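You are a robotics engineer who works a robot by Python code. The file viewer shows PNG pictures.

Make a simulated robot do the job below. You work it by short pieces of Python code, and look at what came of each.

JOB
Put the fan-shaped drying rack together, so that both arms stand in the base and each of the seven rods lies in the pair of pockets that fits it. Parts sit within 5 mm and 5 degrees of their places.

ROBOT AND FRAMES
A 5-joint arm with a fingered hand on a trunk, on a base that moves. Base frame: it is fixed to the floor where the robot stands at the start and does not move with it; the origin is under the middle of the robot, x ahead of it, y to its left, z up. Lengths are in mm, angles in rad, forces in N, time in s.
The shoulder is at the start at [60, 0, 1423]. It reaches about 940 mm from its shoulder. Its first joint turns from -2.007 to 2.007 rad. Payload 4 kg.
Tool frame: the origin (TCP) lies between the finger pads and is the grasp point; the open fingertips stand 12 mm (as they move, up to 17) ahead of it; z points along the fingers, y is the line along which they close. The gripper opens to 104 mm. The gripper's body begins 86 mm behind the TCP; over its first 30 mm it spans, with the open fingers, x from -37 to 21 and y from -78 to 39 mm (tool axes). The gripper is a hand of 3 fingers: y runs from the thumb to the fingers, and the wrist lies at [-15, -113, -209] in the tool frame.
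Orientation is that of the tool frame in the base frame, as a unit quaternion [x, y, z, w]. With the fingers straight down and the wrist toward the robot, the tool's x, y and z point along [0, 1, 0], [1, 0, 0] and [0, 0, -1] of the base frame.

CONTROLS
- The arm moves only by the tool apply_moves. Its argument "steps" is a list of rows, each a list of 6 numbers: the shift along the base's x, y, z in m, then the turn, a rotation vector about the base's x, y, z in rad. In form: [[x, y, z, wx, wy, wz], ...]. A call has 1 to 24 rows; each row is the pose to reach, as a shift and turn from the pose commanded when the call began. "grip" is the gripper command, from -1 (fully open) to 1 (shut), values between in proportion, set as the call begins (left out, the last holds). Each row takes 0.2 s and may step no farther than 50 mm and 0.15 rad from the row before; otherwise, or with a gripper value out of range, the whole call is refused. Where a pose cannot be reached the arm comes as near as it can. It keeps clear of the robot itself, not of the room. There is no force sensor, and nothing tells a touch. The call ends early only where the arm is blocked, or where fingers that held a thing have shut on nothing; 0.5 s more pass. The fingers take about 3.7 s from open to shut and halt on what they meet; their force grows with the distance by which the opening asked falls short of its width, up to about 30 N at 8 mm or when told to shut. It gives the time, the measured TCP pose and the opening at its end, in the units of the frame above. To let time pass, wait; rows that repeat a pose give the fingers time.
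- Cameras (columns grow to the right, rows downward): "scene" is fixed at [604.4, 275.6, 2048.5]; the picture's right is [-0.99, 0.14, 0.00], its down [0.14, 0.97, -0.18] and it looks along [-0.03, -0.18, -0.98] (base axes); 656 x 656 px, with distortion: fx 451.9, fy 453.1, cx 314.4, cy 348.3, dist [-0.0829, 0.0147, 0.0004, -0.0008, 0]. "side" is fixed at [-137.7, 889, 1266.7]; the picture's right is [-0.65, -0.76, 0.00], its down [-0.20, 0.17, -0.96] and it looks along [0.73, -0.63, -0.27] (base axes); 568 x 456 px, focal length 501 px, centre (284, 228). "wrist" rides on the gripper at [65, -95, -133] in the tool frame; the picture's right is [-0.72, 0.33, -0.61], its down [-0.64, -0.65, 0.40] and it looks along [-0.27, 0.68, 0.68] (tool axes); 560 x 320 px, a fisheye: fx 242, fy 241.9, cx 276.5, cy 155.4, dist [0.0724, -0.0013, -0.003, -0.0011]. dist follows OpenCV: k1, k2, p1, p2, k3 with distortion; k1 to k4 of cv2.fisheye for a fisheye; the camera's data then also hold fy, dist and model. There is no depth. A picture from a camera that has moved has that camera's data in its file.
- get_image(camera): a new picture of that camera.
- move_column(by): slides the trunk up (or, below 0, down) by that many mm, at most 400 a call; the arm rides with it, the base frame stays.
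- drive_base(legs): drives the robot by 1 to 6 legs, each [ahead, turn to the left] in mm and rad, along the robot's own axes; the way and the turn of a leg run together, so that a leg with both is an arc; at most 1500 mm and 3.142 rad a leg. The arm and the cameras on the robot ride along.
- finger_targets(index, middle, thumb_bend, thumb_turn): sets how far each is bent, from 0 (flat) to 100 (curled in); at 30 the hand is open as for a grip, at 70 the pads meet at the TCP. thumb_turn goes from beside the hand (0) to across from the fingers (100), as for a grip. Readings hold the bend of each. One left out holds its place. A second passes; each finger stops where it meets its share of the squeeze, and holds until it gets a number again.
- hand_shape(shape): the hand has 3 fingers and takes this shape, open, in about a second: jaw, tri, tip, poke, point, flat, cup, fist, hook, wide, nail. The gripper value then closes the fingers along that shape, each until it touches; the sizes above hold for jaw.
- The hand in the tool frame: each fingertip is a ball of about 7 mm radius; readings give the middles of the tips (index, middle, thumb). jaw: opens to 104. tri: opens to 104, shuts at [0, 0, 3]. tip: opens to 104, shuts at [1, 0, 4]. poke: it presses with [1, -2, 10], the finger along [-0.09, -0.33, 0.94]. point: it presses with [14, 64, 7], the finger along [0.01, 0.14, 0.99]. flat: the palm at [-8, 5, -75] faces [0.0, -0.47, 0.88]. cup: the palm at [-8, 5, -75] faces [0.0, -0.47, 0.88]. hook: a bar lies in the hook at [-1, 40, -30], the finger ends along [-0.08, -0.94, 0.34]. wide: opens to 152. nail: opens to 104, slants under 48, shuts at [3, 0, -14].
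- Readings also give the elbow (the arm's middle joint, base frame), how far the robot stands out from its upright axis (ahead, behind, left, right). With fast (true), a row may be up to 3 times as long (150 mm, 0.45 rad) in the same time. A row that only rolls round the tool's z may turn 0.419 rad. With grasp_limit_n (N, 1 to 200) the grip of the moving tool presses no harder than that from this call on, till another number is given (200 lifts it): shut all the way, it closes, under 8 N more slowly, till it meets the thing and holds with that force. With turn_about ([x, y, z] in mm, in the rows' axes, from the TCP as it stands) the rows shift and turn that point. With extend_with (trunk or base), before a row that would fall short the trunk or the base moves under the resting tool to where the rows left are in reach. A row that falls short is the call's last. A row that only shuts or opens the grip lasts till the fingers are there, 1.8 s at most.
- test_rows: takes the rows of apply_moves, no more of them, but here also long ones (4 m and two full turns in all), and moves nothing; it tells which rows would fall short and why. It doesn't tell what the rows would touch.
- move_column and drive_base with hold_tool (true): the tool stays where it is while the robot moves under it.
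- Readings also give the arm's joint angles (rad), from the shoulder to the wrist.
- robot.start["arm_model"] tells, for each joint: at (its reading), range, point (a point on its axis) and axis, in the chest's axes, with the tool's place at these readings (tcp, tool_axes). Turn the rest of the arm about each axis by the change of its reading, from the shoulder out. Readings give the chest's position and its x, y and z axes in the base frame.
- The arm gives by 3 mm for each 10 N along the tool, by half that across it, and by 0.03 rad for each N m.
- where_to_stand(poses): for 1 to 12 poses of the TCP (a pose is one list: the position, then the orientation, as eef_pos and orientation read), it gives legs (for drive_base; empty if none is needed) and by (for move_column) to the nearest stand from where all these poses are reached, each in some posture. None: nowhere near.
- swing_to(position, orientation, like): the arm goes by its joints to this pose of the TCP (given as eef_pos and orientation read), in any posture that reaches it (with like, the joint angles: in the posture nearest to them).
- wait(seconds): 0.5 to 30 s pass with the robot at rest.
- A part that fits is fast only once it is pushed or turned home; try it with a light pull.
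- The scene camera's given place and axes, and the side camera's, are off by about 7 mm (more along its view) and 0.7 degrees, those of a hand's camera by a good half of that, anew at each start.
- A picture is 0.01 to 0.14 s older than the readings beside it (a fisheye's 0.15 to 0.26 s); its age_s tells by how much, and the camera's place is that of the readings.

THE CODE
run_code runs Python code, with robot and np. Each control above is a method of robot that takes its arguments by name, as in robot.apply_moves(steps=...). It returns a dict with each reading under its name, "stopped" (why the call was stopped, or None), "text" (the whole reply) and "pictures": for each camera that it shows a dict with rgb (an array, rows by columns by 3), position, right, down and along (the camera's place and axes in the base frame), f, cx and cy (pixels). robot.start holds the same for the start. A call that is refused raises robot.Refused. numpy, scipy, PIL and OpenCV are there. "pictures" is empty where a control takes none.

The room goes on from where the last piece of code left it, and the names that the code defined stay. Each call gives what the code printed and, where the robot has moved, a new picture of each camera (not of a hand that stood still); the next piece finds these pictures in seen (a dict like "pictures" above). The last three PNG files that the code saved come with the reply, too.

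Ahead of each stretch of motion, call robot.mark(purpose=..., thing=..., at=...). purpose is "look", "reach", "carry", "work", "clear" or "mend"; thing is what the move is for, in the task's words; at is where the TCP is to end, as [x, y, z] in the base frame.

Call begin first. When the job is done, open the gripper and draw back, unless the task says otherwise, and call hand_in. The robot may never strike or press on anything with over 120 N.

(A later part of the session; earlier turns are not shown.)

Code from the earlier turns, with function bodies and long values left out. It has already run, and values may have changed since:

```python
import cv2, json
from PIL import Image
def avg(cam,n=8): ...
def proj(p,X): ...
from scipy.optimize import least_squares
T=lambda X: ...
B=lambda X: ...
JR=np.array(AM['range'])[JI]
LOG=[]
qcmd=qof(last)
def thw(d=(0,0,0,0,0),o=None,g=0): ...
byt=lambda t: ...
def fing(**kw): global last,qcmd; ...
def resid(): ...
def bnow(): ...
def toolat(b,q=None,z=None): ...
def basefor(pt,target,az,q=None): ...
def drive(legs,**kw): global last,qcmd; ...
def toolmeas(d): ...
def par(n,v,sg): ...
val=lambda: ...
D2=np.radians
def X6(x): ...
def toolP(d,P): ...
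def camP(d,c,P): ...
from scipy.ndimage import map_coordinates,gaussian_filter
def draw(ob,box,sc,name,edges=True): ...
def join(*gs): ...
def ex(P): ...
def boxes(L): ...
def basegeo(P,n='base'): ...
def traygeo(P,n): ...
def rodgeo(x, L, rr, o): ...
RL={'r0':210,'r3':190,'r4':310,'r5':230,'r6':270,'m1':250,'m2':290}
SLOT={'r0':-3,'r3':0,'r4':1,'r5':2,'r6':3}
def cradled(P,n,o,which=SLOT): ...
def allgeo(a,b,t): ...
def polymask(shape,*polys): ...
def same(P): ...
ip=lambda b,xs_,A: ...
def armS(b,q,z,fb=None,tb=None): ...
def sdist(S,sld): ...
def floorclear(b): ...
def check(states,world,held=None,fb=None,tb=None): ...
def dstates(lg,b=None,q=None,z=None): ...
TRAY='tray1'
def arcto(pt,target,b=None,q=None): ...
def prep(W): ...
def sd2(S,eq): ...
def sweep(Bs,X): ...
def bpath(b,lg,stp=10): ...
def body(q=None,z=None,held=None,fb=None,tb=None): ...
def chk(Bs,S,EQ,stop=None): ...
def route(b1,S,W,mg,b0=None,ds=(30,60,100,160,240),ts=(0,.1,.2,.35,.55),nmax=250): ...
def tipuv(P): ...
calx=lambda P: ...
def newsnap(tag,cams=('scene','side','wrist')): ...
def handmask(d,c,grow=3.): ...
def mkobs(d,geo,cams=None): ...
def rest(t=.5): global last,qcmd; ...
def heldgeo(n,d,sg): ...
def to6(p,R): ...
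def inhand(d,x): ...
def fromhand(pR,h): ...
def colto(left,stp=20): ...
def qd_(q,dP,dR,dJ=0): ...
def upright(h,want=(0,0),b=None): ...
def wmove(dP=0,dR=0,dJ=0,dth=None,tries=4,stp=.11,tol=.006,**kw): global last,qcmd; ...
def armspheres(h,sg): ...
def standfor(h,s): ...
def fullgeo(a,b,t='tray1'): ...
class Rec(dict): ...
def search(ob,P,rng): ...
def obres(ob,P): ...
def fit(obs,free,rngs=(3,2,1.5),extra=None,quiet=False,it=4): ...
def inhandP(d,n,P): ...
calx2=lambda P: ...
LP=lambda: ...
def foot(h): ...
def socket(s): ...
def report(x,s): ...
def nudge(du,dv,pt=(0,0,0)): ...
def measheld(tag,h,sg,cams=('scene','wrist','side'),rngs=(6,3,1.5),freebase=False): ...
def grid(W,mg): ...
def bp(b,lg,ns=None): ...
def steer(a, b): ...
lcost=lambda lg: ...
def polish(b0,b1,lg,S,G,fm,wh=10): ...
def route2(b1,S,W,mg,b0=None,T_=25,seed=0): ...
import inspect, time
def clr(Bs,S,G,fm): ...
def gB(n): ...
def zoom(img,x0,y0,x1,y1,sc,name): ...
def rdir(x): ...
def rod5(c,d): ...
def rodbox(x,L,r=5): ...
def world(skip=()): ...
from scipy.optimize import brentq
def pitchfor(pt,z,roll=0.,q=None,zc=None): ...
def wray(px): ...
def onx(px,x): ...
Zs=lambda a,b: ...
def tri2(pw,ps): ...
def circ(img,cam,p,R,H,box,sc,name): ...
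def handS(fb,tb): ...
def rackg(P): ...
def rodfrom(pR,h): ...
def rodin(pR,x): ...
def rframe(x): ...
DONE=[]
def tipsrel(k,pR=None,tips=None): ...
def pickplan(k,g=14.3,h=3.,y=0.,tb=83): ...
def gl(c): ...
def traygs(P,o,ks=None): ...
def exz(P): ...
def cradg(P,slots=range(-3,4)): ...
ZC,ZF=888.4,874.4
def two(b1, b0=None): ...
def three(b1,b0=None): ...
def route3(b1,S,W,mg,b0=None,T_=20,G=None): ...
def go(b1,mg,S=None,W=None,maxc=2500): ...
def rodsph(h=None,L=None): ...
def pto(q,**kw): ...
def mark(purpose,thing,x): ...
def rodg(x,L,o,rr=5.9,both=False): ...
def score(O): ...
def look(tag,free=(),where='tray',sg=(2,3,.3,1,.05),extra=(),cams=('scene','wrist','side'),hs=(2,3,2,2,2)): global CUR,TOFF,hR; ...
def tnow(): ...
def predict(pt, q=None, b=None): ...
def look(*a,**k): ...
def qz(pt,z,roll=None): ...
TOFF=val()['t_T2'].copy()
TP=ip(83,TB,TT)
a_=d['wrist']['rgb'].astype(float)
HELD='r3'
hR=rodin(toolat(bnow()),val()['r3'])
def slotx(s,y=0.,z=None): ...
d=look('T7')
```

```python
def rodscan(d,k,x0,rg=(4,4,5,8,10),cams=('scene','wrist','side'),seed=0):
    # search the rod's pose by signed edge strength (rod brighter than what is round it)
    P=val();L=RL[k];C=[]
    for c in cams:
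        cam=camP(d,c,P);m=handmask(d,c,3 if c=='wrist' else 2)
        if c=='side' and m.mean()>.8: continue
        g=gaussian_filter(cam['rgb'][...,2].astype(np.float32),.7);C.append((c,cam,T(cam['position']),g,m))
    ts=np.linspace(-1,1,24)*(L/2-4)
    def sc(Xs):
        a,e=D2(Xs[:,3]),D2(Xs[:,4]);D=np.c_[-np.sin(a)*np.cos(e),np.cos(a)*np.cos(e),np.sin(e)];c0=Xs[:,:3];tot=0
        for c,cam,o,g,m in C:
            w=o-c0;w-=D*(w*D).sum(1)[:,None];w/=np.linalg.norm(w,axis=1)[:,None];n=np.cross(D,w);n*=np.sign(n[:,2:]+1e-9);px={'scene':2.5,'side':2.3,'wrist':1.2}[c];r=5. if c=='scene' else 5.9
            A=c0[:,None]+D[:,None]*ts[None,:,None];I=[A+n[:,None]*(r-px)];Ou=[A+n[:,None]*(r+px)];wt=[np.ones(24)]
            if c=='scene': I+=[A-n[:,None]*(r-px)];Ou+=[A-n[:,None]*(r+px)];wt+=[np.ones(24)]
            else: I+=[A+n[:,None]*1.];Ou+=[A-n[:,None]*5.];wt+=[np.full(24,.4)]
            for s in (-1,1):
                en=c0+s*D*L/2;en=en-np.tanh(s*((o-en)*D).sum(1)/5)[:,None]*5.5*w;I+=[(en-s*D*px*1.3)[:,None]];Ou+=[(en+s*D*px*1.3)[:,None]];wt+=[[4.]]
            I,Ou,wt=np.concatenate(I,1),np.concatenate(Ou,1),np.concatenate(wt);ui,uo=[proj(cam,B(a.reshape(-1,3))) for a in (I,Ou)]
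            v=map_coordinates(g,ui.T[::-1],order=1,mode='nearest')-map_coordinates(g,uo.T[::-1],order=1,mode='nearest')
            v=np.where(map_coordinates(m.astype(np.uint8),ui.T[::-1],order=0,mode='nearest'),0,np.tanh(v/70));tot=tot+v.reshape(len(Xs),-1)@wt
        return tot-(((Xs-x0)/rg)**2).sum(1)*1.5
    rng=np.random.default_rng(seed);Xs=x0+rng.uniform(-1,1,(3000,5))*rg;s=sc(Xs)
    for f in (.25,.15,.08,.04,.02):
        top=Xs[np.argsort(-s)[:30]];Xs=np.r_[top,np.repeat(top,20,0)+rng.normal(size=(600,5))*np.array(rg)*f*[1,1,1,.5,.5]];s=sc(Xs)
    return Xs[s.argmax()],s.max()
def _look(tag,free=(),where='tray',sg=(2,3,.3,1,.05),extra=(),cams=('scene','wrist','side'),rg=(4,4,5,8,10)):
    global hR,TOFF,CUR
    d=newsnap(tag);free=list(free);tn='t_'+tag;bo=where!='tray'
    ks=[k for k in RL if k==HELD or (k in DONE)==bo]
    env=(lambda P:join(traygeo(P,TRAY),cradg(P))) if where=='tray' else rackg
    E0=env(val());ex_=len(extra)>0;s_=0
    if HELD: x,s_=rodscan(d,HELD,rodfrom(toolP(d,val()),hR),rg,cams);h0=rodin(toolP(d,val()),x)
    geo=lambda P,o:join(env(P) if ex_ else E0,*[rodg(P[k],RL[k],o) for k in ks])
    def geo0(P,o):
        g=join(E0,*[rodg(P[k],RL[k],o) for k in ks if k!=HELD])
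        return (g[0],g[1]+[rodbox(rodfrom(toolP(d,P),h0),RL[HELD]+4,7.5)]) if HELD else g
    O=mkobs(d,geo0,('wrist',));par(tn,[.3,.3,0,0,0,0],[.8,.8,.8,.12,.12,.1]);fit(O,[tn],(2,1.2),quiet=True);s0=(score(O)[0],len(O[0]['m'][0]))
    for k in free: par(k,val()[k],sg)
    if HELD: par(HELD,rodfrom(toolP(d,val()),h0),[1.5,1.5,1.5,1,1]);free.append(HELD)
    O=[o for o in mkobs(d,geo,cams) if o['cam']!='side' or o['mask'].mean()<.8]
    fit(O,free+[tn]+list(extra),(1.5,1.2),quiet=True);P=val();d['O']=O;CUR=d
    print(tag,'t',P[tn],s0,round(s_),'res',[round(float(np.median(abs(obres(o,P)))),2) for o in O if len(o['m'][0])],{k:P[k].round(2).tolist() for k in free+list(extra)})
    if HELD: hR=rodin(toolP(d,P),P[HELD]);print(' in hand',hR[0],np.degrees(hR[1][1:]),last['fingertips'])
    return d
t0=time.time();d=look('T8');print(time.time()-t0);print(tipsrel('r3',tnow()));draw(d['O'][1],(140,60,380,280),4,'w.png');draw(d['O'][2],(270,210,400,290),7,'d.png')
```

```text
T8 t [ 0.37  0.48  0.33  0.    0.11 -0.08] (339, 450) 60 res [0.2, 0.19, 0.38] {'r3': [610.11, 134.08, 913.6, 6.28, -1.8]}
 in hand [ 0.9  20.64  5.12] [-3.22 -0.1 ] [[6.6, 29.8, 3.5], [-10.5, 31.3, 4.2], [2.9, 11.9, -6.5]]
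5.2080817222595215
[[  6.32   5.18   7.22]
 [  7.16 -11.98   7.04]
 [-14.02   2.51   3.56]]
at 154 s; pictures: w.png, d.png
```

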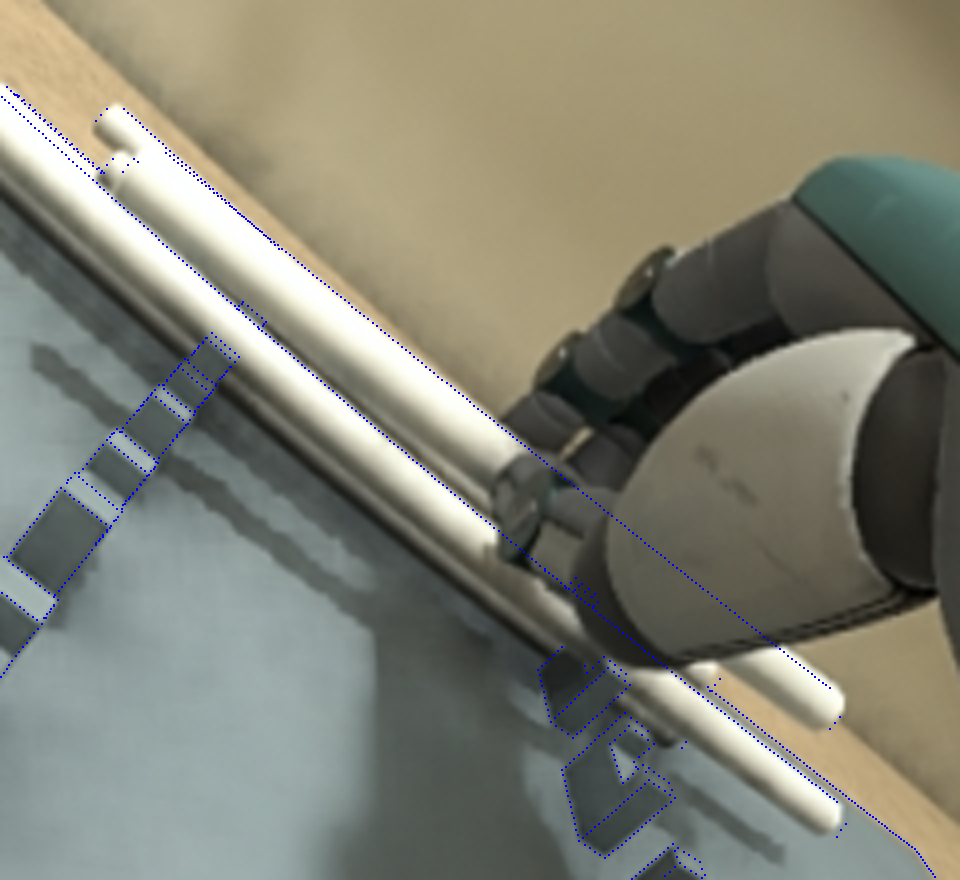

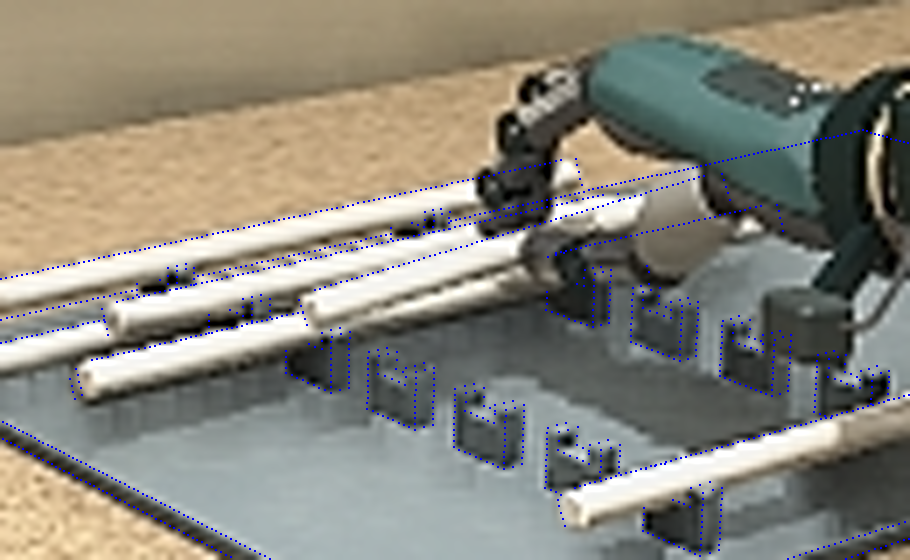

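```python
src=inspect.getsource(_look).replace("O=[o for o in mkobs(d,geo,cams) if o['cam']!='side' or o['mask'].mean()<.8]","O=mkobs(d,geo,('scene','wrist'))");exec(src);LOOKSRC=src
def rodat(b,q,z=None,h=None):
    # rod pose for a stand and joints, counted from the last measurement
    h=hR if h is None else h
    return rodfrom(toolat(b,q,z),h)+rodfrom(tnow(),h)-rodfrom(CUR['k'],h)
def placesolve(xt,z=None,h=None,j0=None):
    q=qcmd.copy()
    def f(x): q[3:]=x[3:];return (rodat(x[:3],q,z,h)-xt)*[1,1,1,5,5]
    j0=(-.45 if xt[2]<995 else -1.3) if j0 is None else j0
    o=least_squares(f,[xt[0]-750,xt[1]+40,-69.6+xt[3],j0,.001],x_scale=[10,10,1,.05,.05]);f(o.x);return o.x[:3],q
def room(b,q,skip=(),z=None,tb=None,fb=None,held=True): return chk(np.array(b,float)[None],body(q,z,rodsph() if HELD and held else None,fb,tb),prep(world(skip)))
for dz in (3,5,7,9):
    b1,q1=placesolve(slotx(-2,0,ZC+dz)+[1,0,0,0,0]);print(dz,b1,q1.round(3).tolist(),room(b1,q1,tb=82,held=False))
print(room(bnow(),qcmd),room(b1,qcmd))
```

```text
3 [-241.52  152.54  -68.14] [-1.213, 2.318, 0.035, -0.447, 0.031] {'table': 23.0, 'tray': 18.8, 'crad': 36.6, 'r0': -3.5}
5 [-242.4   152.42  -68.13] [-1.213, 2.318, 0.035, -0.455, 0.031] {'table': 24.8, 'tray': 20.5, 'crad': 37.0, 'r0': -2.4}
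7 [-243.27  152.31  -68.13] [-1.213, 2.318, 0.035, -0.464, 0.031] {'table': 26.4, 'tray': 22.2, 'crad': 37.4, 'r0': -0.9}
9 [-244.11  152.19  -68.12] [-1.213, 2.318, 0.035, -0.473, 0.032] {'table': 28.1, 'tray': 23.8, 'crad': 38.0, 'r0': 0.7}
{'table': 37.9, 'tray': 33.7, 'crad': 15.1, 'r0': 40.1, 'r4': 26.6, 'r5': 59.7, 'm1': 53.3} {'table': 37.9, 'tray': 33.7, 'crad': 15.2, 'r0': 11.0}
at 154 s; pictures: none, as the robot has not moved
```

```python
xt=slotx(-2,0,ZC+8)+[1,0,0,0,0];b1,q1=placesolve(xt)
go(b1,{'*':8,'A':30,'B':30,'base':15,'floor':15})
b2,q2=placesolve(xt+[0,0,4,0,0]);pto(q2);rest(.5)
d=look('T9');print(val()['r3']-xt,room(bnow(),qcmd,tb=81));draw(d['O'][1],(60,20,400,320),3,'w.png')
```

```text
route 821 [[4.29, 0.5], [-228.33, -0.16], [143.41, -0.38]] {'table': 37.9, 'tray': 33.7, 'crad': 14.5, 'base': 43.3, 'r0': 9.2, 'r4': 19.1, 'r5': 50.9, 'm1': 46.4} 0
164.2 drive [[4.289, 0.5], [-228.329, -0.163], [143.406, -0.38]] [] base [-242.67  151.69  -68.57] err [ 1.02 -0.56 -0.45] tcp [499.89 124.06 904.6 ] [-1.213, 2.318, 0.035, -0.543, 0.002]
164.9 wmove 1 / 1 (-3, 4) ok [-1.213, 2.316, 0.038, -0.49, 0.03] tcp [495.66 123.87 893.4 ]
165.4 wait [495.64 123.97 893.5 ] [53.0, 51.0, 79.0, 100.0] [[6.6, 29.8, 3.5], [-10.5, 31.3, 4.2], [2.9, 11.9, -6.5]] 5.4
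T9 t [ 0.34  0.01  0.1   0.04  0.03 -0.11] (348, 417) 69 res [0.18, 0.12] {'r3': [514.29, 125.28, 901.62, 2.71, -0.84]}
 in hand [ 0.99 20.45  4.6 ] [-3.39  0.6 ] [[6.6, 29.8, 3.5], [-10.5, 31.3, 4.2], [2.9, 11.9, -6.5]]
[ 1.54 -4.97  5.22 -0.71 -0.84] {'table': 28.4, 'tray': 24.1, 'crad': 5.7, 'r0': 3.5}
at 165 s; pictures: scene, wrist, side, w.png
```

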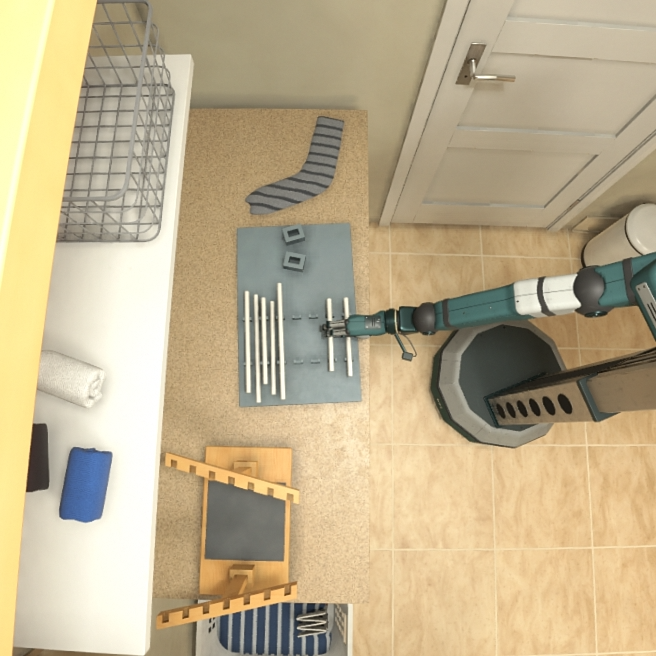

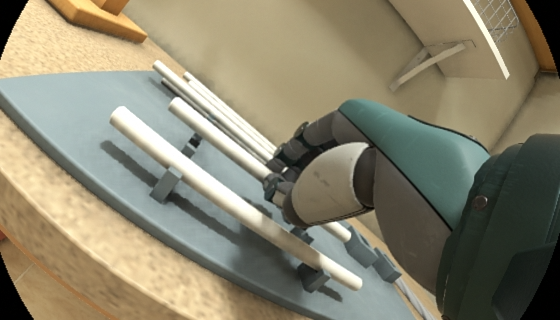

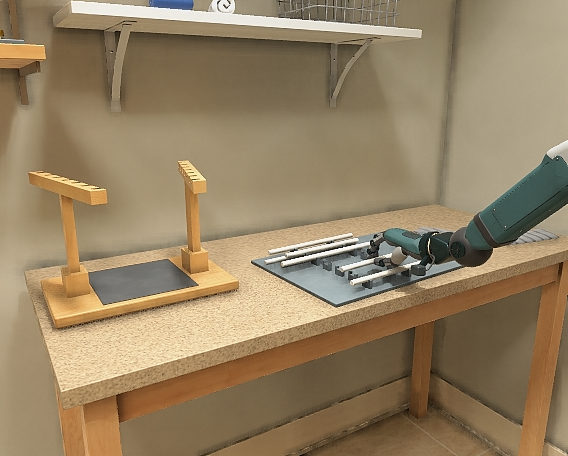

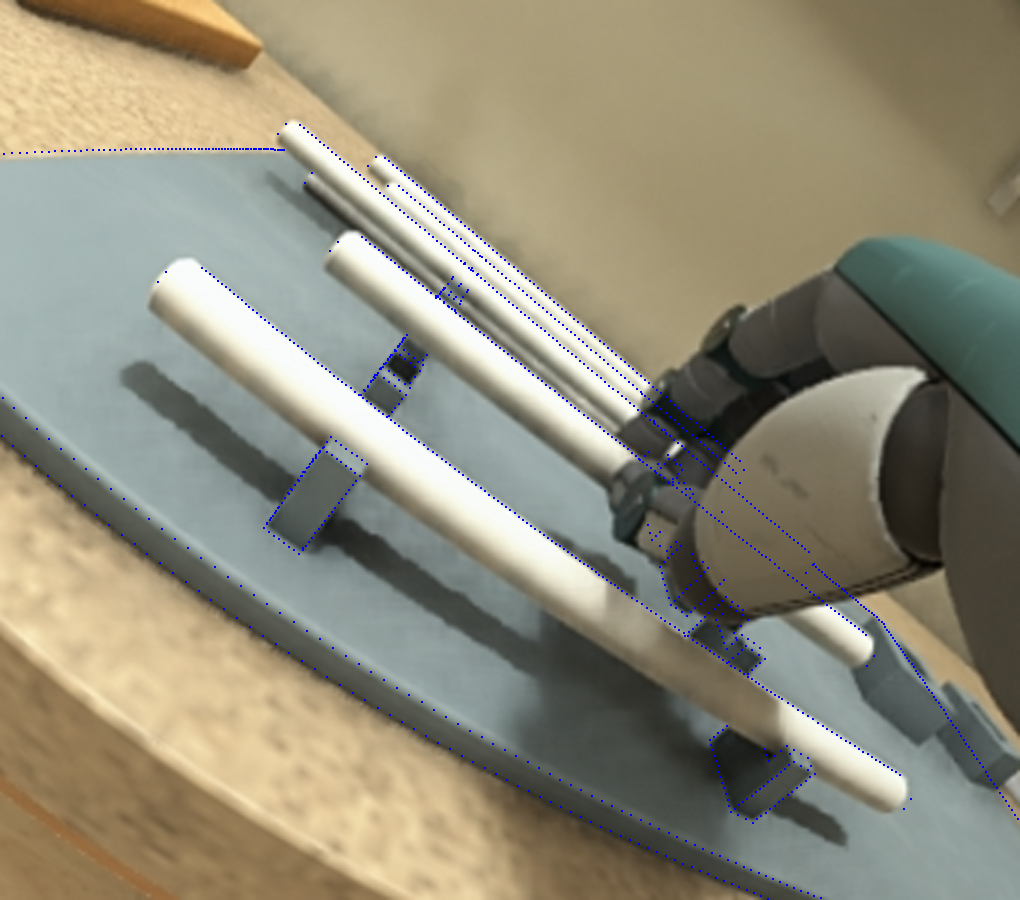

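```python
pto(qz(hR[0],ZC+6.5,qcmd[4]+.012))
print(rodat(bnow(),qcmd)-slotx(-2))
mark('clear','shortest rod',T(last['eef_pos'])+[0,0,30])
fing(index=43,middle=43)
HELD=None;par('r3',slotx(-2,-5),[2,3,.3,1,.05]);SLOT['r3']=-2
d=look('T10',['r3','r0']);print(val()['r3']-slotx(-2));draw(d['O'][1],(60,20,400,320),3,'w.png');draw(d['O'][0],(232,275,375,412),6,'s.png')
```

```text
166.1 wmove 1 / 1 (-3, 4) ok [-1.213, 2.325, 0.023, -0.45, 0.044] tcp [491.72 126.26 885.9 ]
[-1.79 -4.77  4.71 -0.94 -0.01]
167.1 fing {'index': 43, 'middle': 43} None [43.0, 43.0, 83.0, 100.0] [[6.1, 43.0, 4.9], [-10.8, 42.8, 4.7], [3.9, 15.7, -8.3]] 15.6
T10 t [-0.33  0.25  0.79  0.02 -0.04 -0.04] (389, 464) 0 res [0.17, 0.12] {'r3': [511.7, 126.51, 888.52, 3.85, 0.01], 'r0': [467.21, 127.04, 888.54, 3.31, 0.02]}
[-0.06 -3.74  0.12  0.43  0.01]
at 167 s; pictures: scene, wrist, side, w.png, s.png
```

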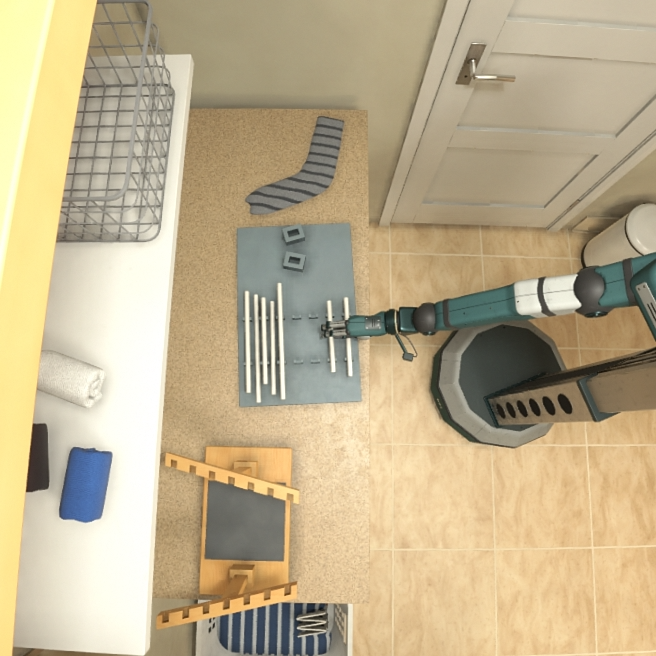

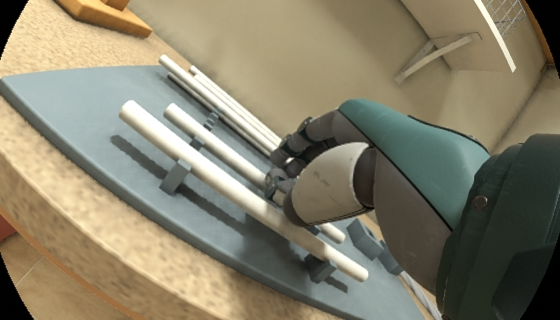

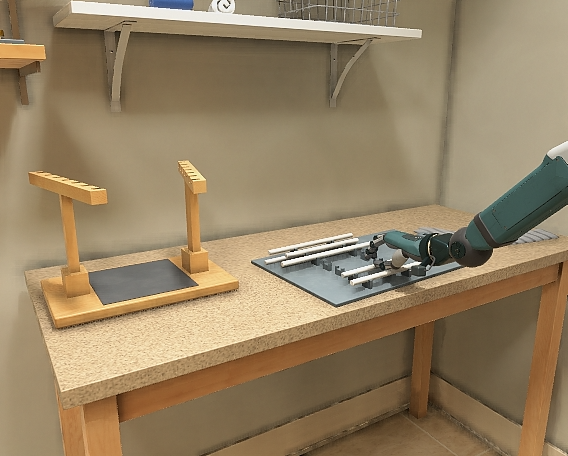

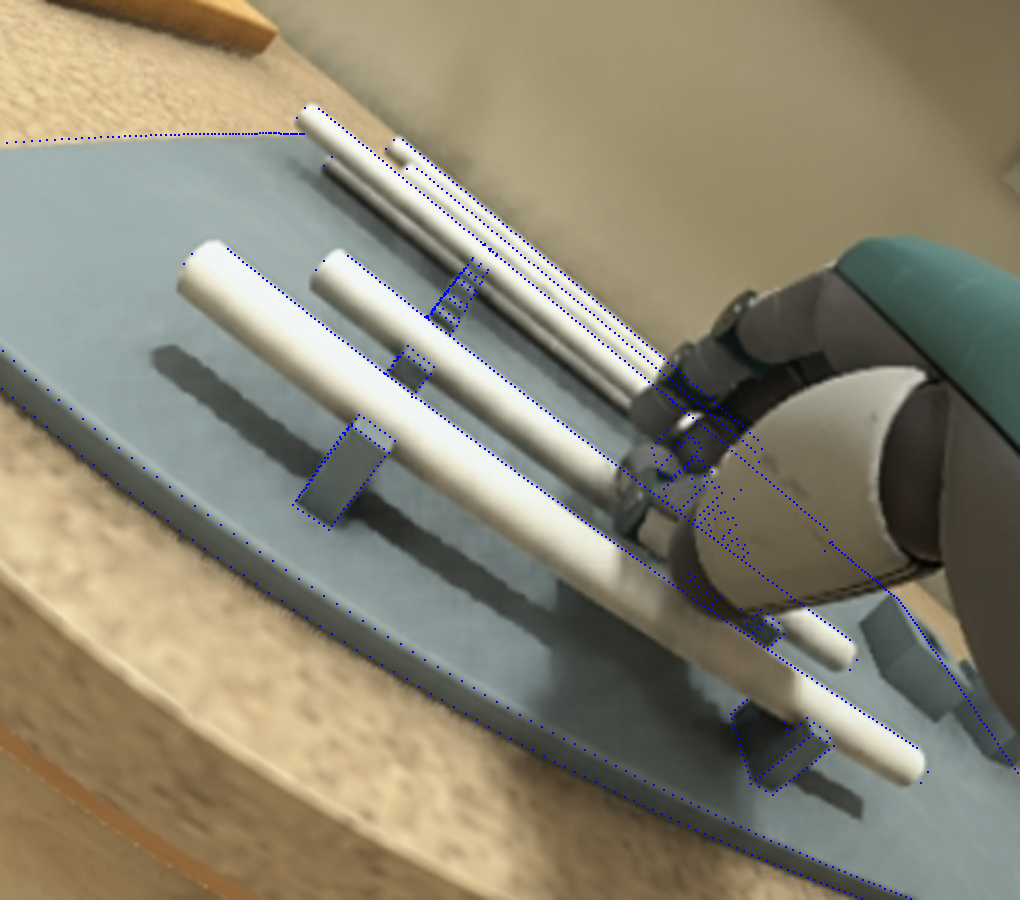

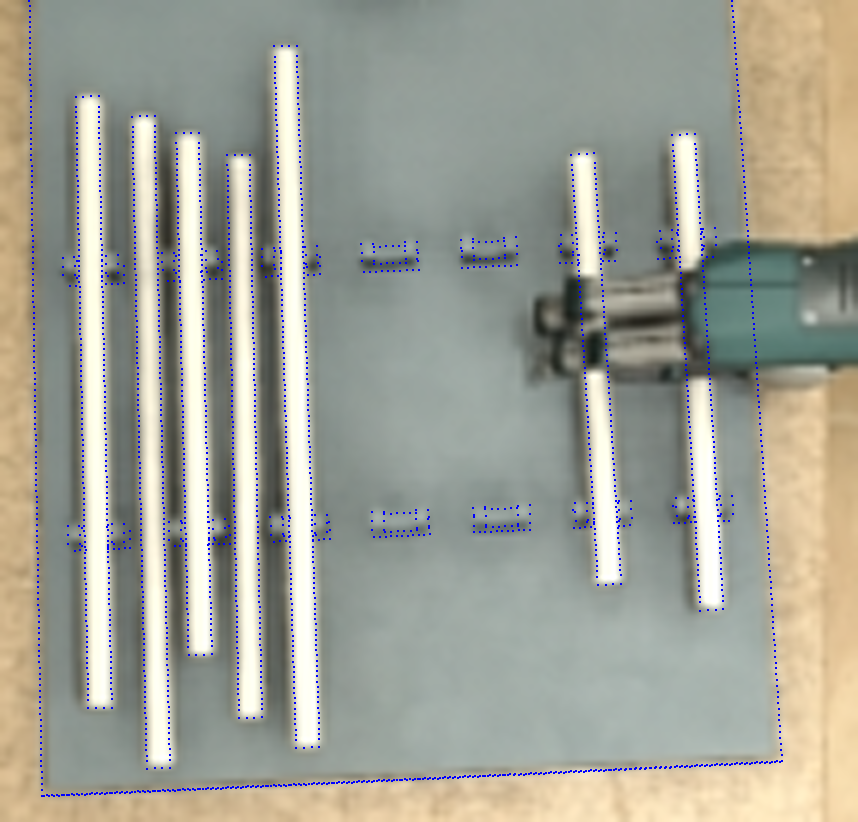

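```python
def pocket(k,dz=0.):
    P=val();e=[]
    for n,s in (('BR',-1),('AL',1)): p,R=X6(P[n]);e.append(p+R@[40*k,s*10*k,P['arm'][3]-P['arm'][7]+6])
    x=rod5((e[0]+e[1])/2,e[1]-e[0]);x[2]+=dz;return x
PK={k:(RL[k]-250)//20 for k in RL};print(pocket(3),pocket(-3))
h_=(np.array([2.,23,0]),np.array([1.,0,0]));HELD='r4';hR=h_
for k in (3,2,0,-3):
    b1,q1=placesolve(pocket(k));print(k,b1,q1.round(3).tolist(),room(b1,q1,fb=52,tb=81,held=False))
b1,q1=placesolve(pocket(3));W=world()
for j in (-1.45,-1.6,-1.8,-1.97):
    q=q1.copy();q[3]=j;print(j,rodat(b1,q)[:3],room(b1,q,fb=52,tb=81))
qp,t,tg=pickplan('r4',g=14,h=0);bpk=basefor(t,tg,3.3,qp);print(bpk,JR)
HELD=None
```

```text
[ 840.73  593.86 1100.39   -0.34    0.01] [ 600.74  595.19 1100.22   -0.36    0.16]
3 [ 92.96 636.78 -69.82] [-1.213, 2.321, 0.031, -1.287, -0.0] {'floor': 15.9, 'A': 33.0, 'B': 24.9}
2 [ 52.96 637.13 -69.83] [-1.213, 2.321, 0.031, -1.287, 0.0] {'floor': 52.6, 'A': 52.8, 'B': 42.3}
0 [-27.05 637.89 -69.86] [-1.213, 2.321, 0.031, -1.287, 0.001] {'A': 58.7, 'B': 35.7}
-3 [-147.04  639.29  -69.92] [-1.213, 2.321, 0.031, -1.286, 0.003] {'A': 58.1, 'B': 48.0}
-1.45 [ 820.55  593.97 1135.66] {'floor': 15.9, 'A': 19.6, 'B': 19.8}
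-1.6 [ 797.12  594.11 1164.87] {'floor': 15.9, 'A': 34.8, 'B': 24.9}
-1.8 [ 759.6   594.32 1197.75] {'floor': 15.9, 'A': 37.6, 'B': 24.9}
-1.97 [ 723.1   594.52 1219.37] {'floor': 15.9, 'A': 28.9, 'B': 24.9}
[-108.35  130.61  -66.2 ] [[-1.95  1.95]
 [-0.31  2.71]
 [ 0.03  2.57]
 [-2.01  2.01]
 [-3.    3.  ]]
at 167 s; pictures: none, as the robot has not moved
```

```python
HELD='r4';W=world()
for j in (-1.95,-1.7):
    q=q1.copy();q[3]=j;S=body(q,None,rodsph(),52,81);lg=route3(b1,S,W,{'*':14,'floor':12},bpk,T_=20)
HELD=None
q=q1.copy();q[3]=-1.95;lg=route3(bpk,body(q,None,None,43,72),W,{'*':14,'floor':12},b1,T_=15)
```

```text
route 1522 [[-379.34, -0.96], [-367.08, 0.32], [1.49, 0.28], [199.83, 0.3]] {'floor': 15.3, 'A': 14.5, 'B': 14.5} 4
no route
route 1492 [[-193.59, -0.33], [-13.55, -0.11], [366.85, -0.34], [367.91, 0.44], [-1.89, 0.39]] {'floor': 15.4, 'A': 20.2, 'B': 13.8, 'r0': 56.7} 12
at 167 s; pictures: none, as the robot has not moved
```

```python
def safelen(b0,lg,S,Gz,need=2.):
    lg=np.array(lg);L=abs(lg[:,0])+740*abs(lg[:,1]);ns=np.maximum(1,np.ceil(L/8)).astype(int);Bs=bp(b0,lg,ns);cum=np.r_[0,np.cumsum(np.repeat(L/ns,ns))];e=(.009*cum+np.minimum(.7,cum*.05))[:,None]
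    c=np.min([clr(Bs+e*np.array(a),S,Gz,0) for a in ([.4,.4,.05],[-.4,.4,.05],[.4,-.4,-.05],[-.4,-.4,-.05])],0);bad=np.nonzero(c<min(need,c[0]-.8))[0]
    return (None if not len(bad) else cum[bad[0]]),np.cumsum(L)
def go(b1,mg,S=None,W=None,maxc=2500,lg=None,T_=20):
    S=body(held=rodsph() if HELD else None) if S is None else S;W=world() if W is None else W;G=grid(W,mg);Gz=grid(W,{'*':0});fm=mg.get('floor',15);b1=np.array(b1,float);EQ=prep(W)
    def fix(lg):
        if len(lg)==1: lg=[[lg[0][0]/2,lg[0][1]/2]]*2
        p=polish(bnow(),b1,lg,S,G,fm);Bs=bp(bnow(),p);c=clr(Bs,S,G,fm)
        return p if c.min()>=min(-1,c[0]-.5) and abs((Bs[-1]-b1)*[1,1,12]).max()<.6 else None
    lg=fix(lg) if lg is not None else None
    if lg is None: lg=route3(b1,S,W,mg,G=G,T_=T_)
    for it in range(5):
        assert lg is not None and lcost(lg)<maxc
        c=chk(bp(bnow(),lg),S,EQ);print(' path',{k:v for k,v in c.items() if v<25});s,cum=safelen(bnow(),lg,S,Gz)
        if s is None: r=drive(lg);assert not r['stopped'],r['text'];return r
        n=int((cum<s).sum())
        if n: a,lg=lg[:n],lg[n:]
        else: f=.8*s/cum[0];assert s>25;a=[[lg[0][0]*f,lg[0][1]*f]];lg=[[lg[0][0]*(1-f),lg[0][1]*(1-f)]]+lg[1:]
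        r=drive(a);assert not r['stopped'],r['text'];lg=fix(lg)
        if lg is None: lg=route3(b1,S,W,mg,G=G,T_=T_)
    raise RuntimeError('too many parts')
MG={'*':9,'A':14,'B':14,'base':12,'floor':12}
pto(qz(TP,ZC+28,0.))
mark('reach','longest rod',val()['r4'])
qp,t,tg=pickplan('r4',g=16,h=0,y=3);bpk=basefor(t,tg,3.0,qp)
go(bpk,MG)
def rel(k,pt,q=None): x=val()[k];p,R=toolat(bnow(),q);return rframe(x)@(p+R@np.array(pt,float)+[.3,.3,.3]-x[:3])
print(rel('r4',TP,pitchfor(TP,ZC)))
```

```text
167.7 wmove 1 / 1 (-5, 4) ok [-1.213, 2.325, 0.023, -0.524, 0.005] tcp [497.49 124.48 901.5 ]
route 1036 [[-157.43, 0.54], [314.49, 0.12], [-50.89, -0.62]] {'table': 39.4, 'tray': 35.2, 'crad': 15.8, 'base': 27.3, 'r0': 10.3, 'r3': 12.6, 'r4': 12.3, 'r5': 23.2, 'r6': 54.1, 'm1': 33.4, 'm2': 47.9} 0
 path {'crad': 15.8, 'r0': 10.3, 'r3': 12.6, 'r4': 12.3, 'r5': 23.2}
170.4 drive [[-157.427, 0.54], [314.487, 0.115], [-50.892, -0.62]] ["stopped in leg 1: the robot was blocked (arm near the robot's body); the commanded pose is now the measured one"] base [-301.72  245.65  -46.45] err [-191.43  108.28   20.05] tcp [396.44 500.56 901.5 ] [-1.216, 2.313, 0.042, -0.531, 0.005]
Traceback (most recent call last):
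  File "code143", line 28, in <module>
    go(bpk,MG)
    ~~^^^^^^^^
  File "code143", line 17, in go
    if s is None: r=drive(lg);assert not r['stopped'],r['text'];return r
                                     ^^^^^^^^^^^^^^^^
AssertionError: time: 170.4
eef_pos: [472.5, 429.5, 901.5]
orientation: [0.584, 0.742, 0.26, 0.201]
width: 15.1
shape: fingers
bend: [43.0, 43.0, 83.0, 100.0]
fingertips: [[5.5, 41.8, 4.0], [-10.8, 42.8, 4.7], [3.9, 15.7, -8.3]]
joint angles: [-1.216, 2.313, 0.0, 0.042, 0.0, -0.531, 0.005]
elbow: [-5.8, 295.4, 1219.3]
trunk travel left (down, up): [-989.0, 1.0]
robot x, y, heading: [-260.4, 291.7, -0.972]
stands out: [332.0, 286.0, 728.0, 326.0]
chest position: [-257.8, 291.4, 1475.3]
chest axes: [[0.562, -0.8271, -0.0011], [0.8271, 0.562, -0.0003], [0.0008, -0.0007, 1.0]]
stopped in leg 1: the robot was blocked (arm near the robot's body); the commanded pose is now the measured one
at 170 s; pictures: scene, wrist, side
```

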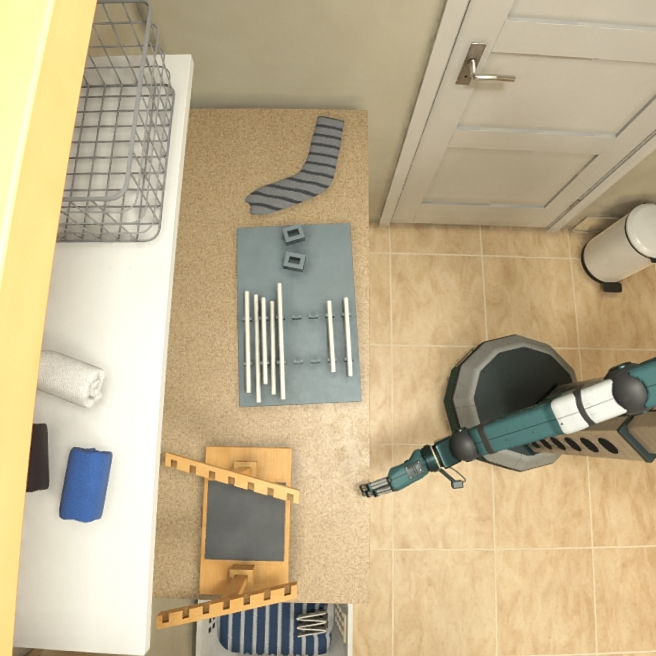

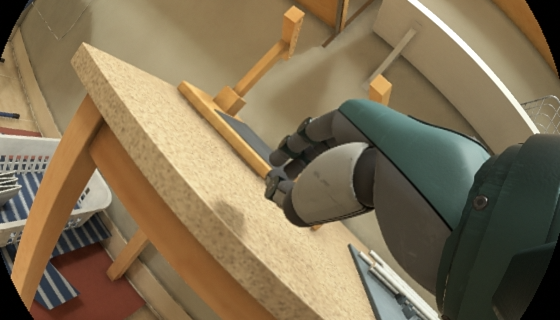

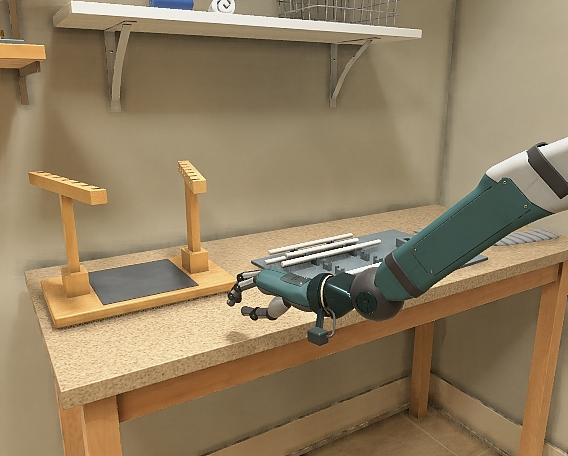

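```python
print(thw(o=0),resid(),qcmd.tolist())
go(bpk,MG)
def rel(k,pt,q=None): x=val()[k];p,R=toolat(bnow(),q);return rframe(x)@(p+R@np.array(pt,float)+[.3,.3,.3]-x[:3])
print(rel('r4',TP,pitchfor(TP,ZC)),last['trunk travel left (down, up)'])
```

```text
(0, 2) 0.015625 [-1.216, 2.313, 0.042, -0.531, 0.005]
route 726 [[169.65, 0.26], [164.26, -0.27], [-122.42, -0.34]] {'table': 40.2, 'tray': 35.9, 'crad': 16.5, 'base': 32.2, 'r0': 31.9, 'r3': 31.9, 'r4': 11.2, 'r5': 18.7, 'r6': 32.7, 'm1': 26.3, 'm2': 37.1} 0
 path {'crad': 16.5, 'r4': 11.2, 'r5': 18.7}
179.0 drive [[169.646, 0.26], [164.262, -0.27], [-122.415, -0.34]] [] base [-111.45  138.33  -66.48] err [-1.16  0.97  0.02] tcp [632.09 136.71 902.7 ] [-1.216, 2.311, 0.047, -0.534, 0.005]
[-15.63   6.71  -0.7 ] [-989.0, 1.0]
at 179 s; pictures: scene, wrist, side
```

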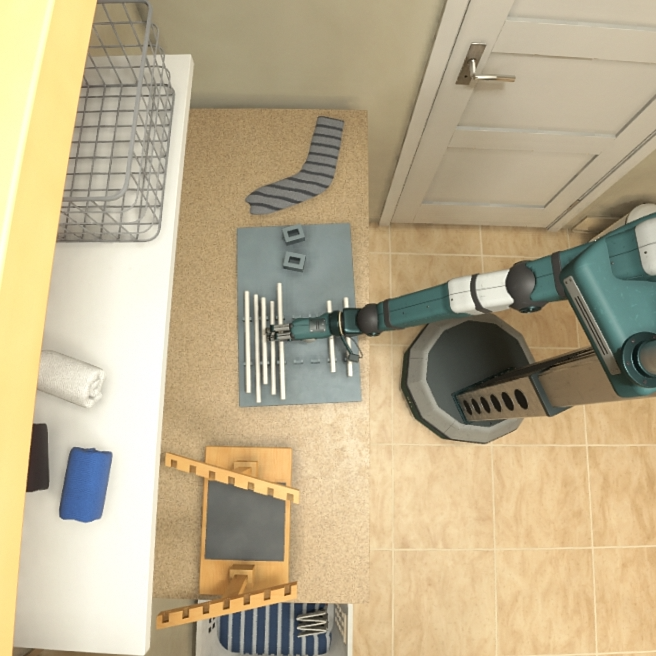

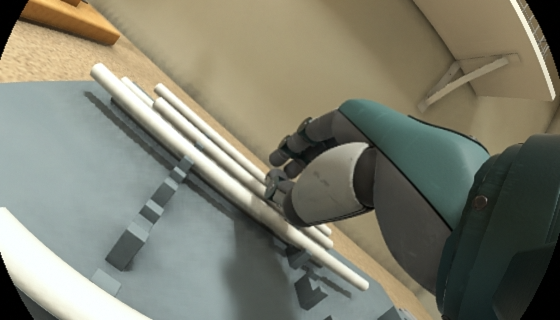

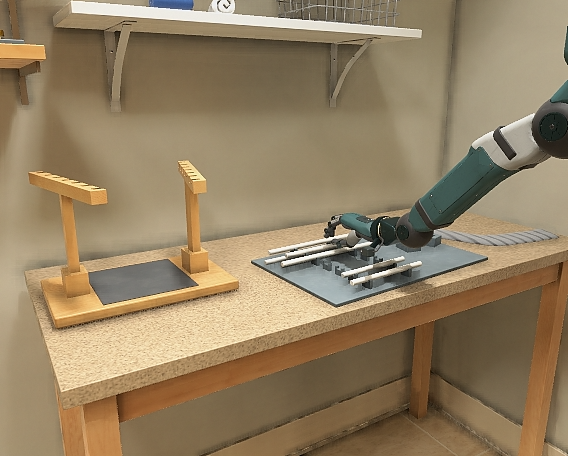

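```python
def pitchfor(pt,z,roll=0.,q=None,zc=None):
    q=np.array(qcmd if q is None else q,float);q[4]=roll
    def f(j): q[3]=j;p,R=toolat([0,0,0],q,zc);return (p+R@pt)[2]-z
    q[3]=brentq(f,-2.05,.4);return q
pto(pitchfor(TP,ZC-1.));rest(.5)
d=look('T11',['r4']);print(tipsrel('r4',tnow()));draw(d['O'][1],(140,60,380,280),4,'w.png')
```

```text
180.1 wmove 2 / 2 (-1, 3) ok [-1.216, 2.32, 0.021, -0.407, 0.003] tcp [621.53 136.79 882.7 ]
180.6 wait [619.41 136.75 874.3 ] [43.0, 43.0, 83.0, 100.0] [[5.5, 41.8, 4.0], [-10.8, 42.8, 4.7], [4.2, 15.2, -7.8]] 14.9
T11 t [-0.52  0.14  1.66 -0.03 -0.09 -0.16] (464, 616) 0 res [0.18, 0.2] {'r4': [644.06, 138.9, 888.42, 3.48, -0.01]}
[[ 12.39   4.42   6.28]
 [ 13.5  -11.89   6.18]
 [-16.45   3.31   2.35]]
at 181 s; pictures: scene, wrist, side, w.png
```

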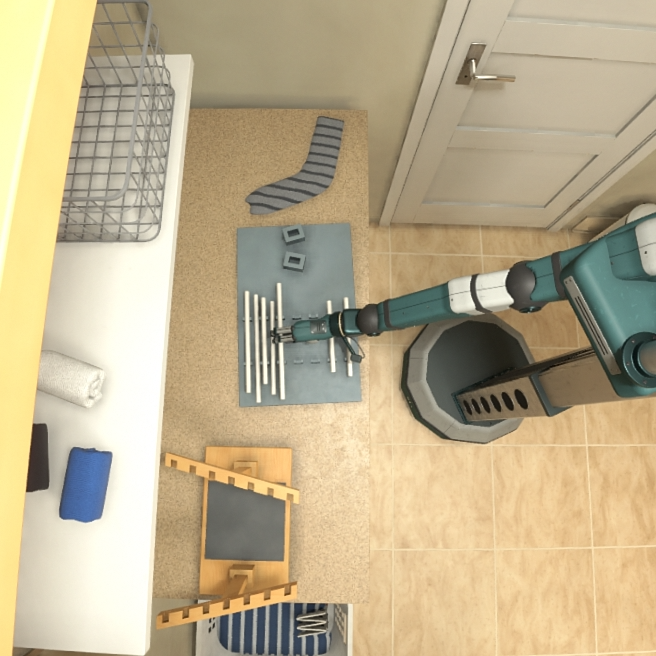

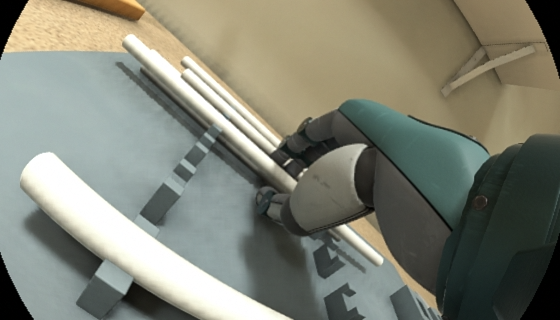

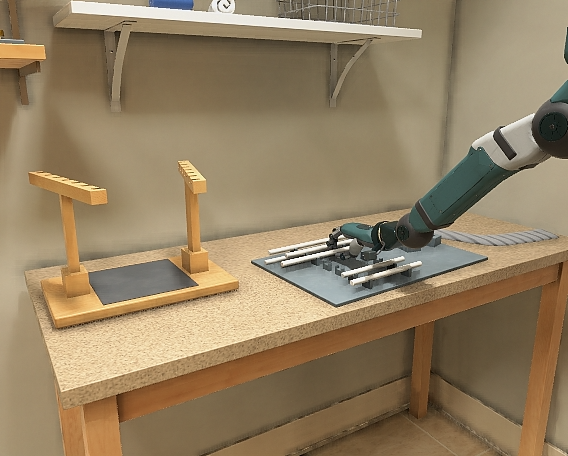

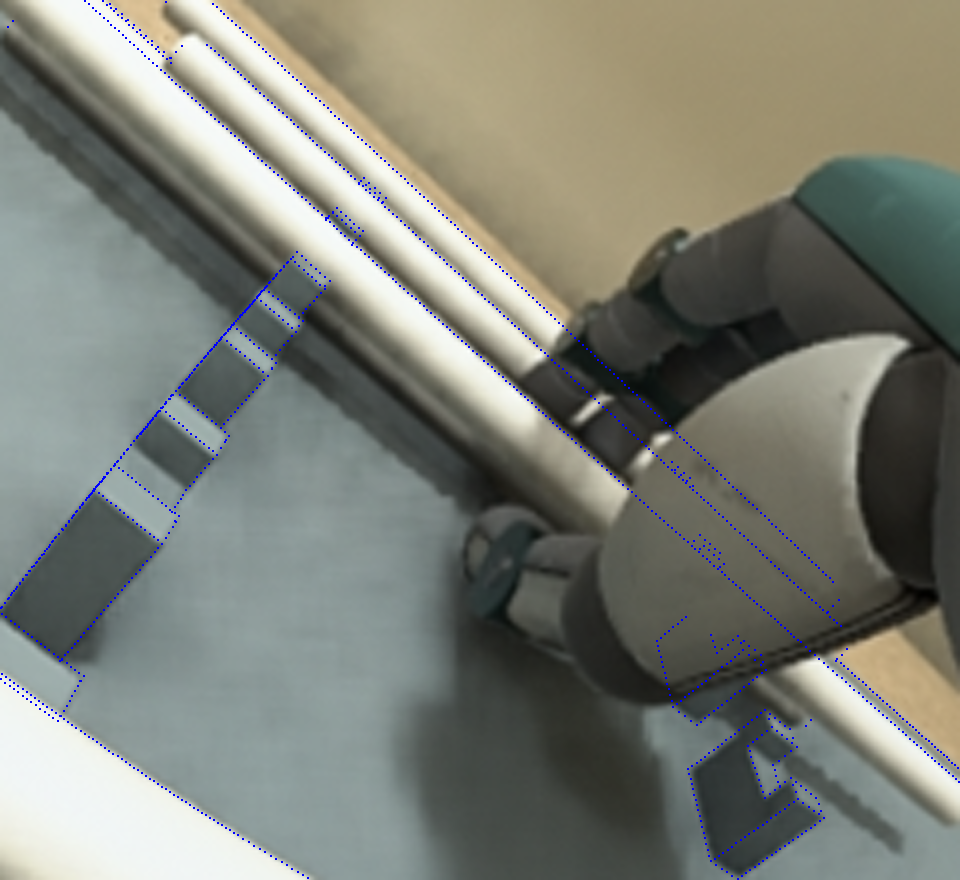

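```python
print(LOG[-2]['text'])
r=rest(.5);print(r['text'])
d=look('T12',['r4']);print(tipsrel('r4',tnow()));draw(d['O'][1],(140,60,380,280),4,'w.png')
```

```text
time: 180.1
eef_pos: [635.5, 34.0, 882.7]
orientation: [0.715, 0.641, 0.187, 0.206]
width: 14.3
shape: fingers
bend: [43.0, 43.0, 83.0, 100.0]
fingertips: [[5.5, 41.8, 4.0], [-10.8, 42.8, 4.7], [4.1, 16.0, -8.9]]
joint angles: [-1.216, 2.32, 0.0, 0.021, 0.0, -0.407, 0.003]
elbow: [149.6, 71.9, 1221.7]
joints allow a turn about the tool's z of: [0.0, 0.0]
trunk travel left (down, up): [-989.0, 1.0]
robot x, y, heading: [-87.4, 152.2, -1.322]
stands out: [328.0, 286.0, 720.0, 326.0]
chest position: [-88.8, 152.6, 1476.0]
chest axes: [[0.2447, -0.9696, 0.0005], [0.9696, 0.2447, 0.0011], [-0.0012, 0.0002, 1.0]]
181.1 wait [619.63 136.68 874.5 ] [43.0, 43.0, 84.0, 100.0] [[5.5, 41.8, 4.0], [-10.8, 42.8, 4.7], [5.2, 17.6, -10.4]] 13.2
time: 181.1
eef_pos: [633.6, 34.2, 874.5]
orientation: [0.715, 0.644, 0.183, 0.201]
width: 13.2
shape: fingers
bend: [43.0, 43.0, 84.0, 100.0]
fingertips: [[5.5, 41.8, 4.0], [-10.8, 42.8, 4.7], [5.2, 17.6, -10.4]]
joint angles: [-1.216, 2.311, 0.0, 0.049, 0.0, -0.415, 0.002]
elbow: [150.8, 68.5, 1220.5]
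trunk travel left (down, up): [-989.0, 1.0]
robot x, y, heading: [-87.4, 152.2, -1.322]
stands out: [327.0, 286.0, 718.0, 326.0]
chest position: [-86.6, 151.7, 1476.5]
chest axes: [[0.2447, -0.9696, 0.0], [0.9696, 0.2447, -0.0003], [0.0003, 0.0, 1.0]]
T12 t [-0.33 -0.01  1.6  -0.05 -0.12 -0.16] (481, 635) 0 res [0.17, 0.19] {'r4': [644.25, 138.96, 888.4, 3.48, -0.0]}
[[ 12.25   4.27   6.24]
 [ 13.37 -12.03   6.15]
 [-15.91   4.15   5.79]]
at 181 s; pictures: scene, wrist, side, w.png
```

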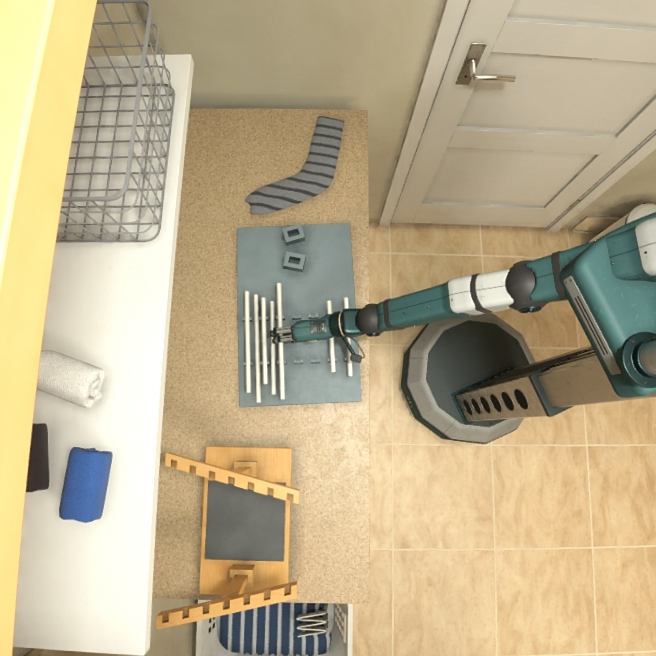

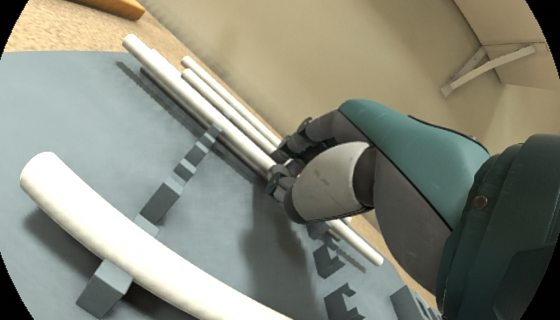

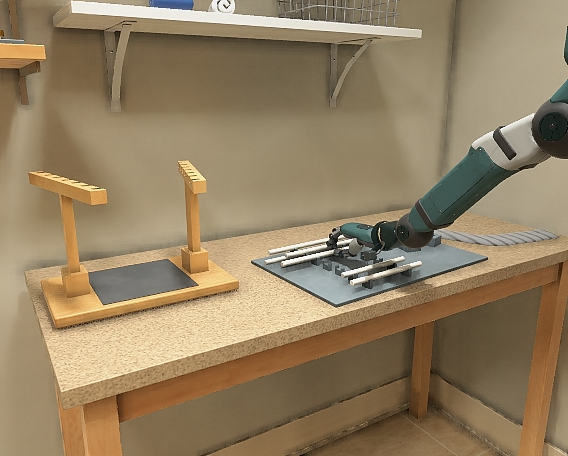

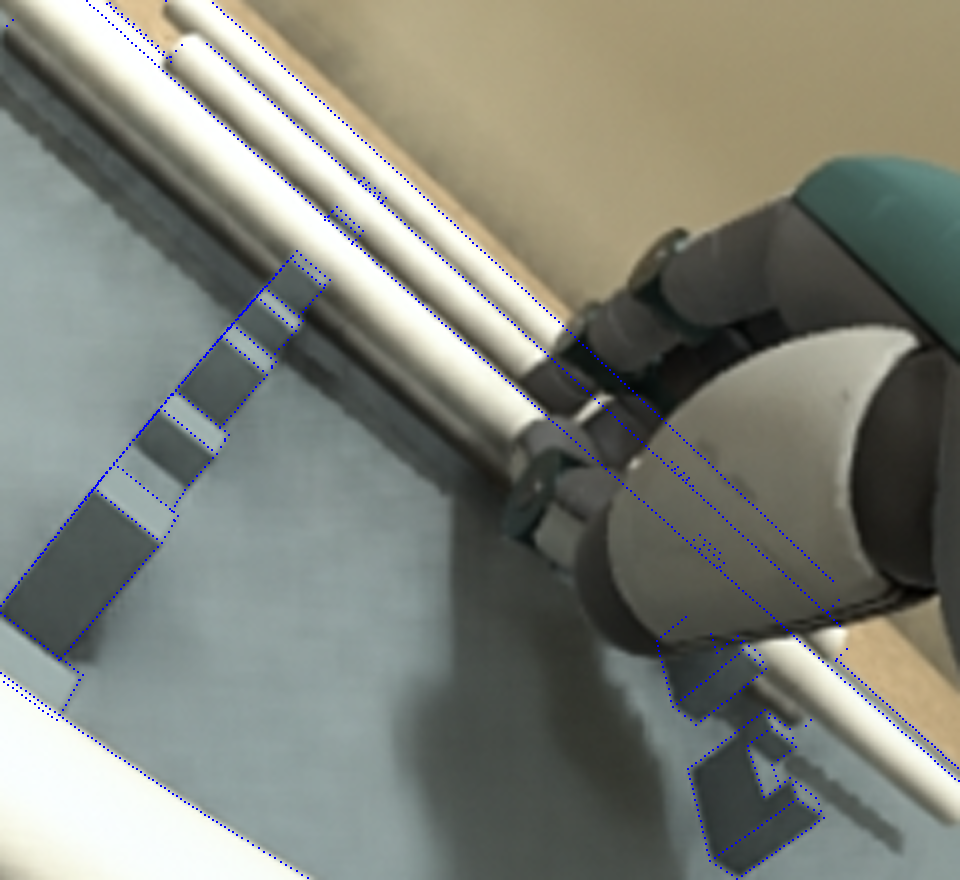

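```python
ims=[]
for i in range(3):
    r=rest(.5);ims.append(robot.get_image(camera='wrist')['pictures']['wrist']['rgb'][130:240,240:340])
Image.fromarray(cv2.resize(np.hstack(ims),None,fx=4,fy=4,interpolation=cv2.INTER_CUBIC)).save('w.png')
a_,b_=byt('T11'),byt('T12')
Image.fromarray(cv2.resize(np.vstack([x['side']['rgb'][215:275,290:390] for x in (a_,b_)]),None,fx=8,fy=8,interpolation=cv2.INTER_CUBIC)).save('d.png');print(a_['side']['age_s'],a_['wrist']['age_s'])
```

```text
181.6 wait [619.53 136.67 874.5 ] [43.0, 43.0, 84.0, 100.0] [[5.5, 41.8, 4.0], [-10.8, 42.8, 4.7], [5.2, 17.6, -10.4]] 13.2
182.1 wait [619.53 136.67 874.6 ] [43.0, 43.0, 84.0, 100.0] [[5.5, 41.8, 4.0], [-10.8, 42.8, 4.7], [5.2, 17.6, -10.4]] 13.2
182.6 wait [619.43 136.65 874.6 ] [43.0, 43.0, 84.0, 100.0] [[5.5, 41.8, 4.0], [-10.8, 42.8, 4.7], [5.2, 17.6, -10.4]] 13.2
0.079 0.215
at 183 s; pictures: scene, wrist, side, w.png, d.png
```

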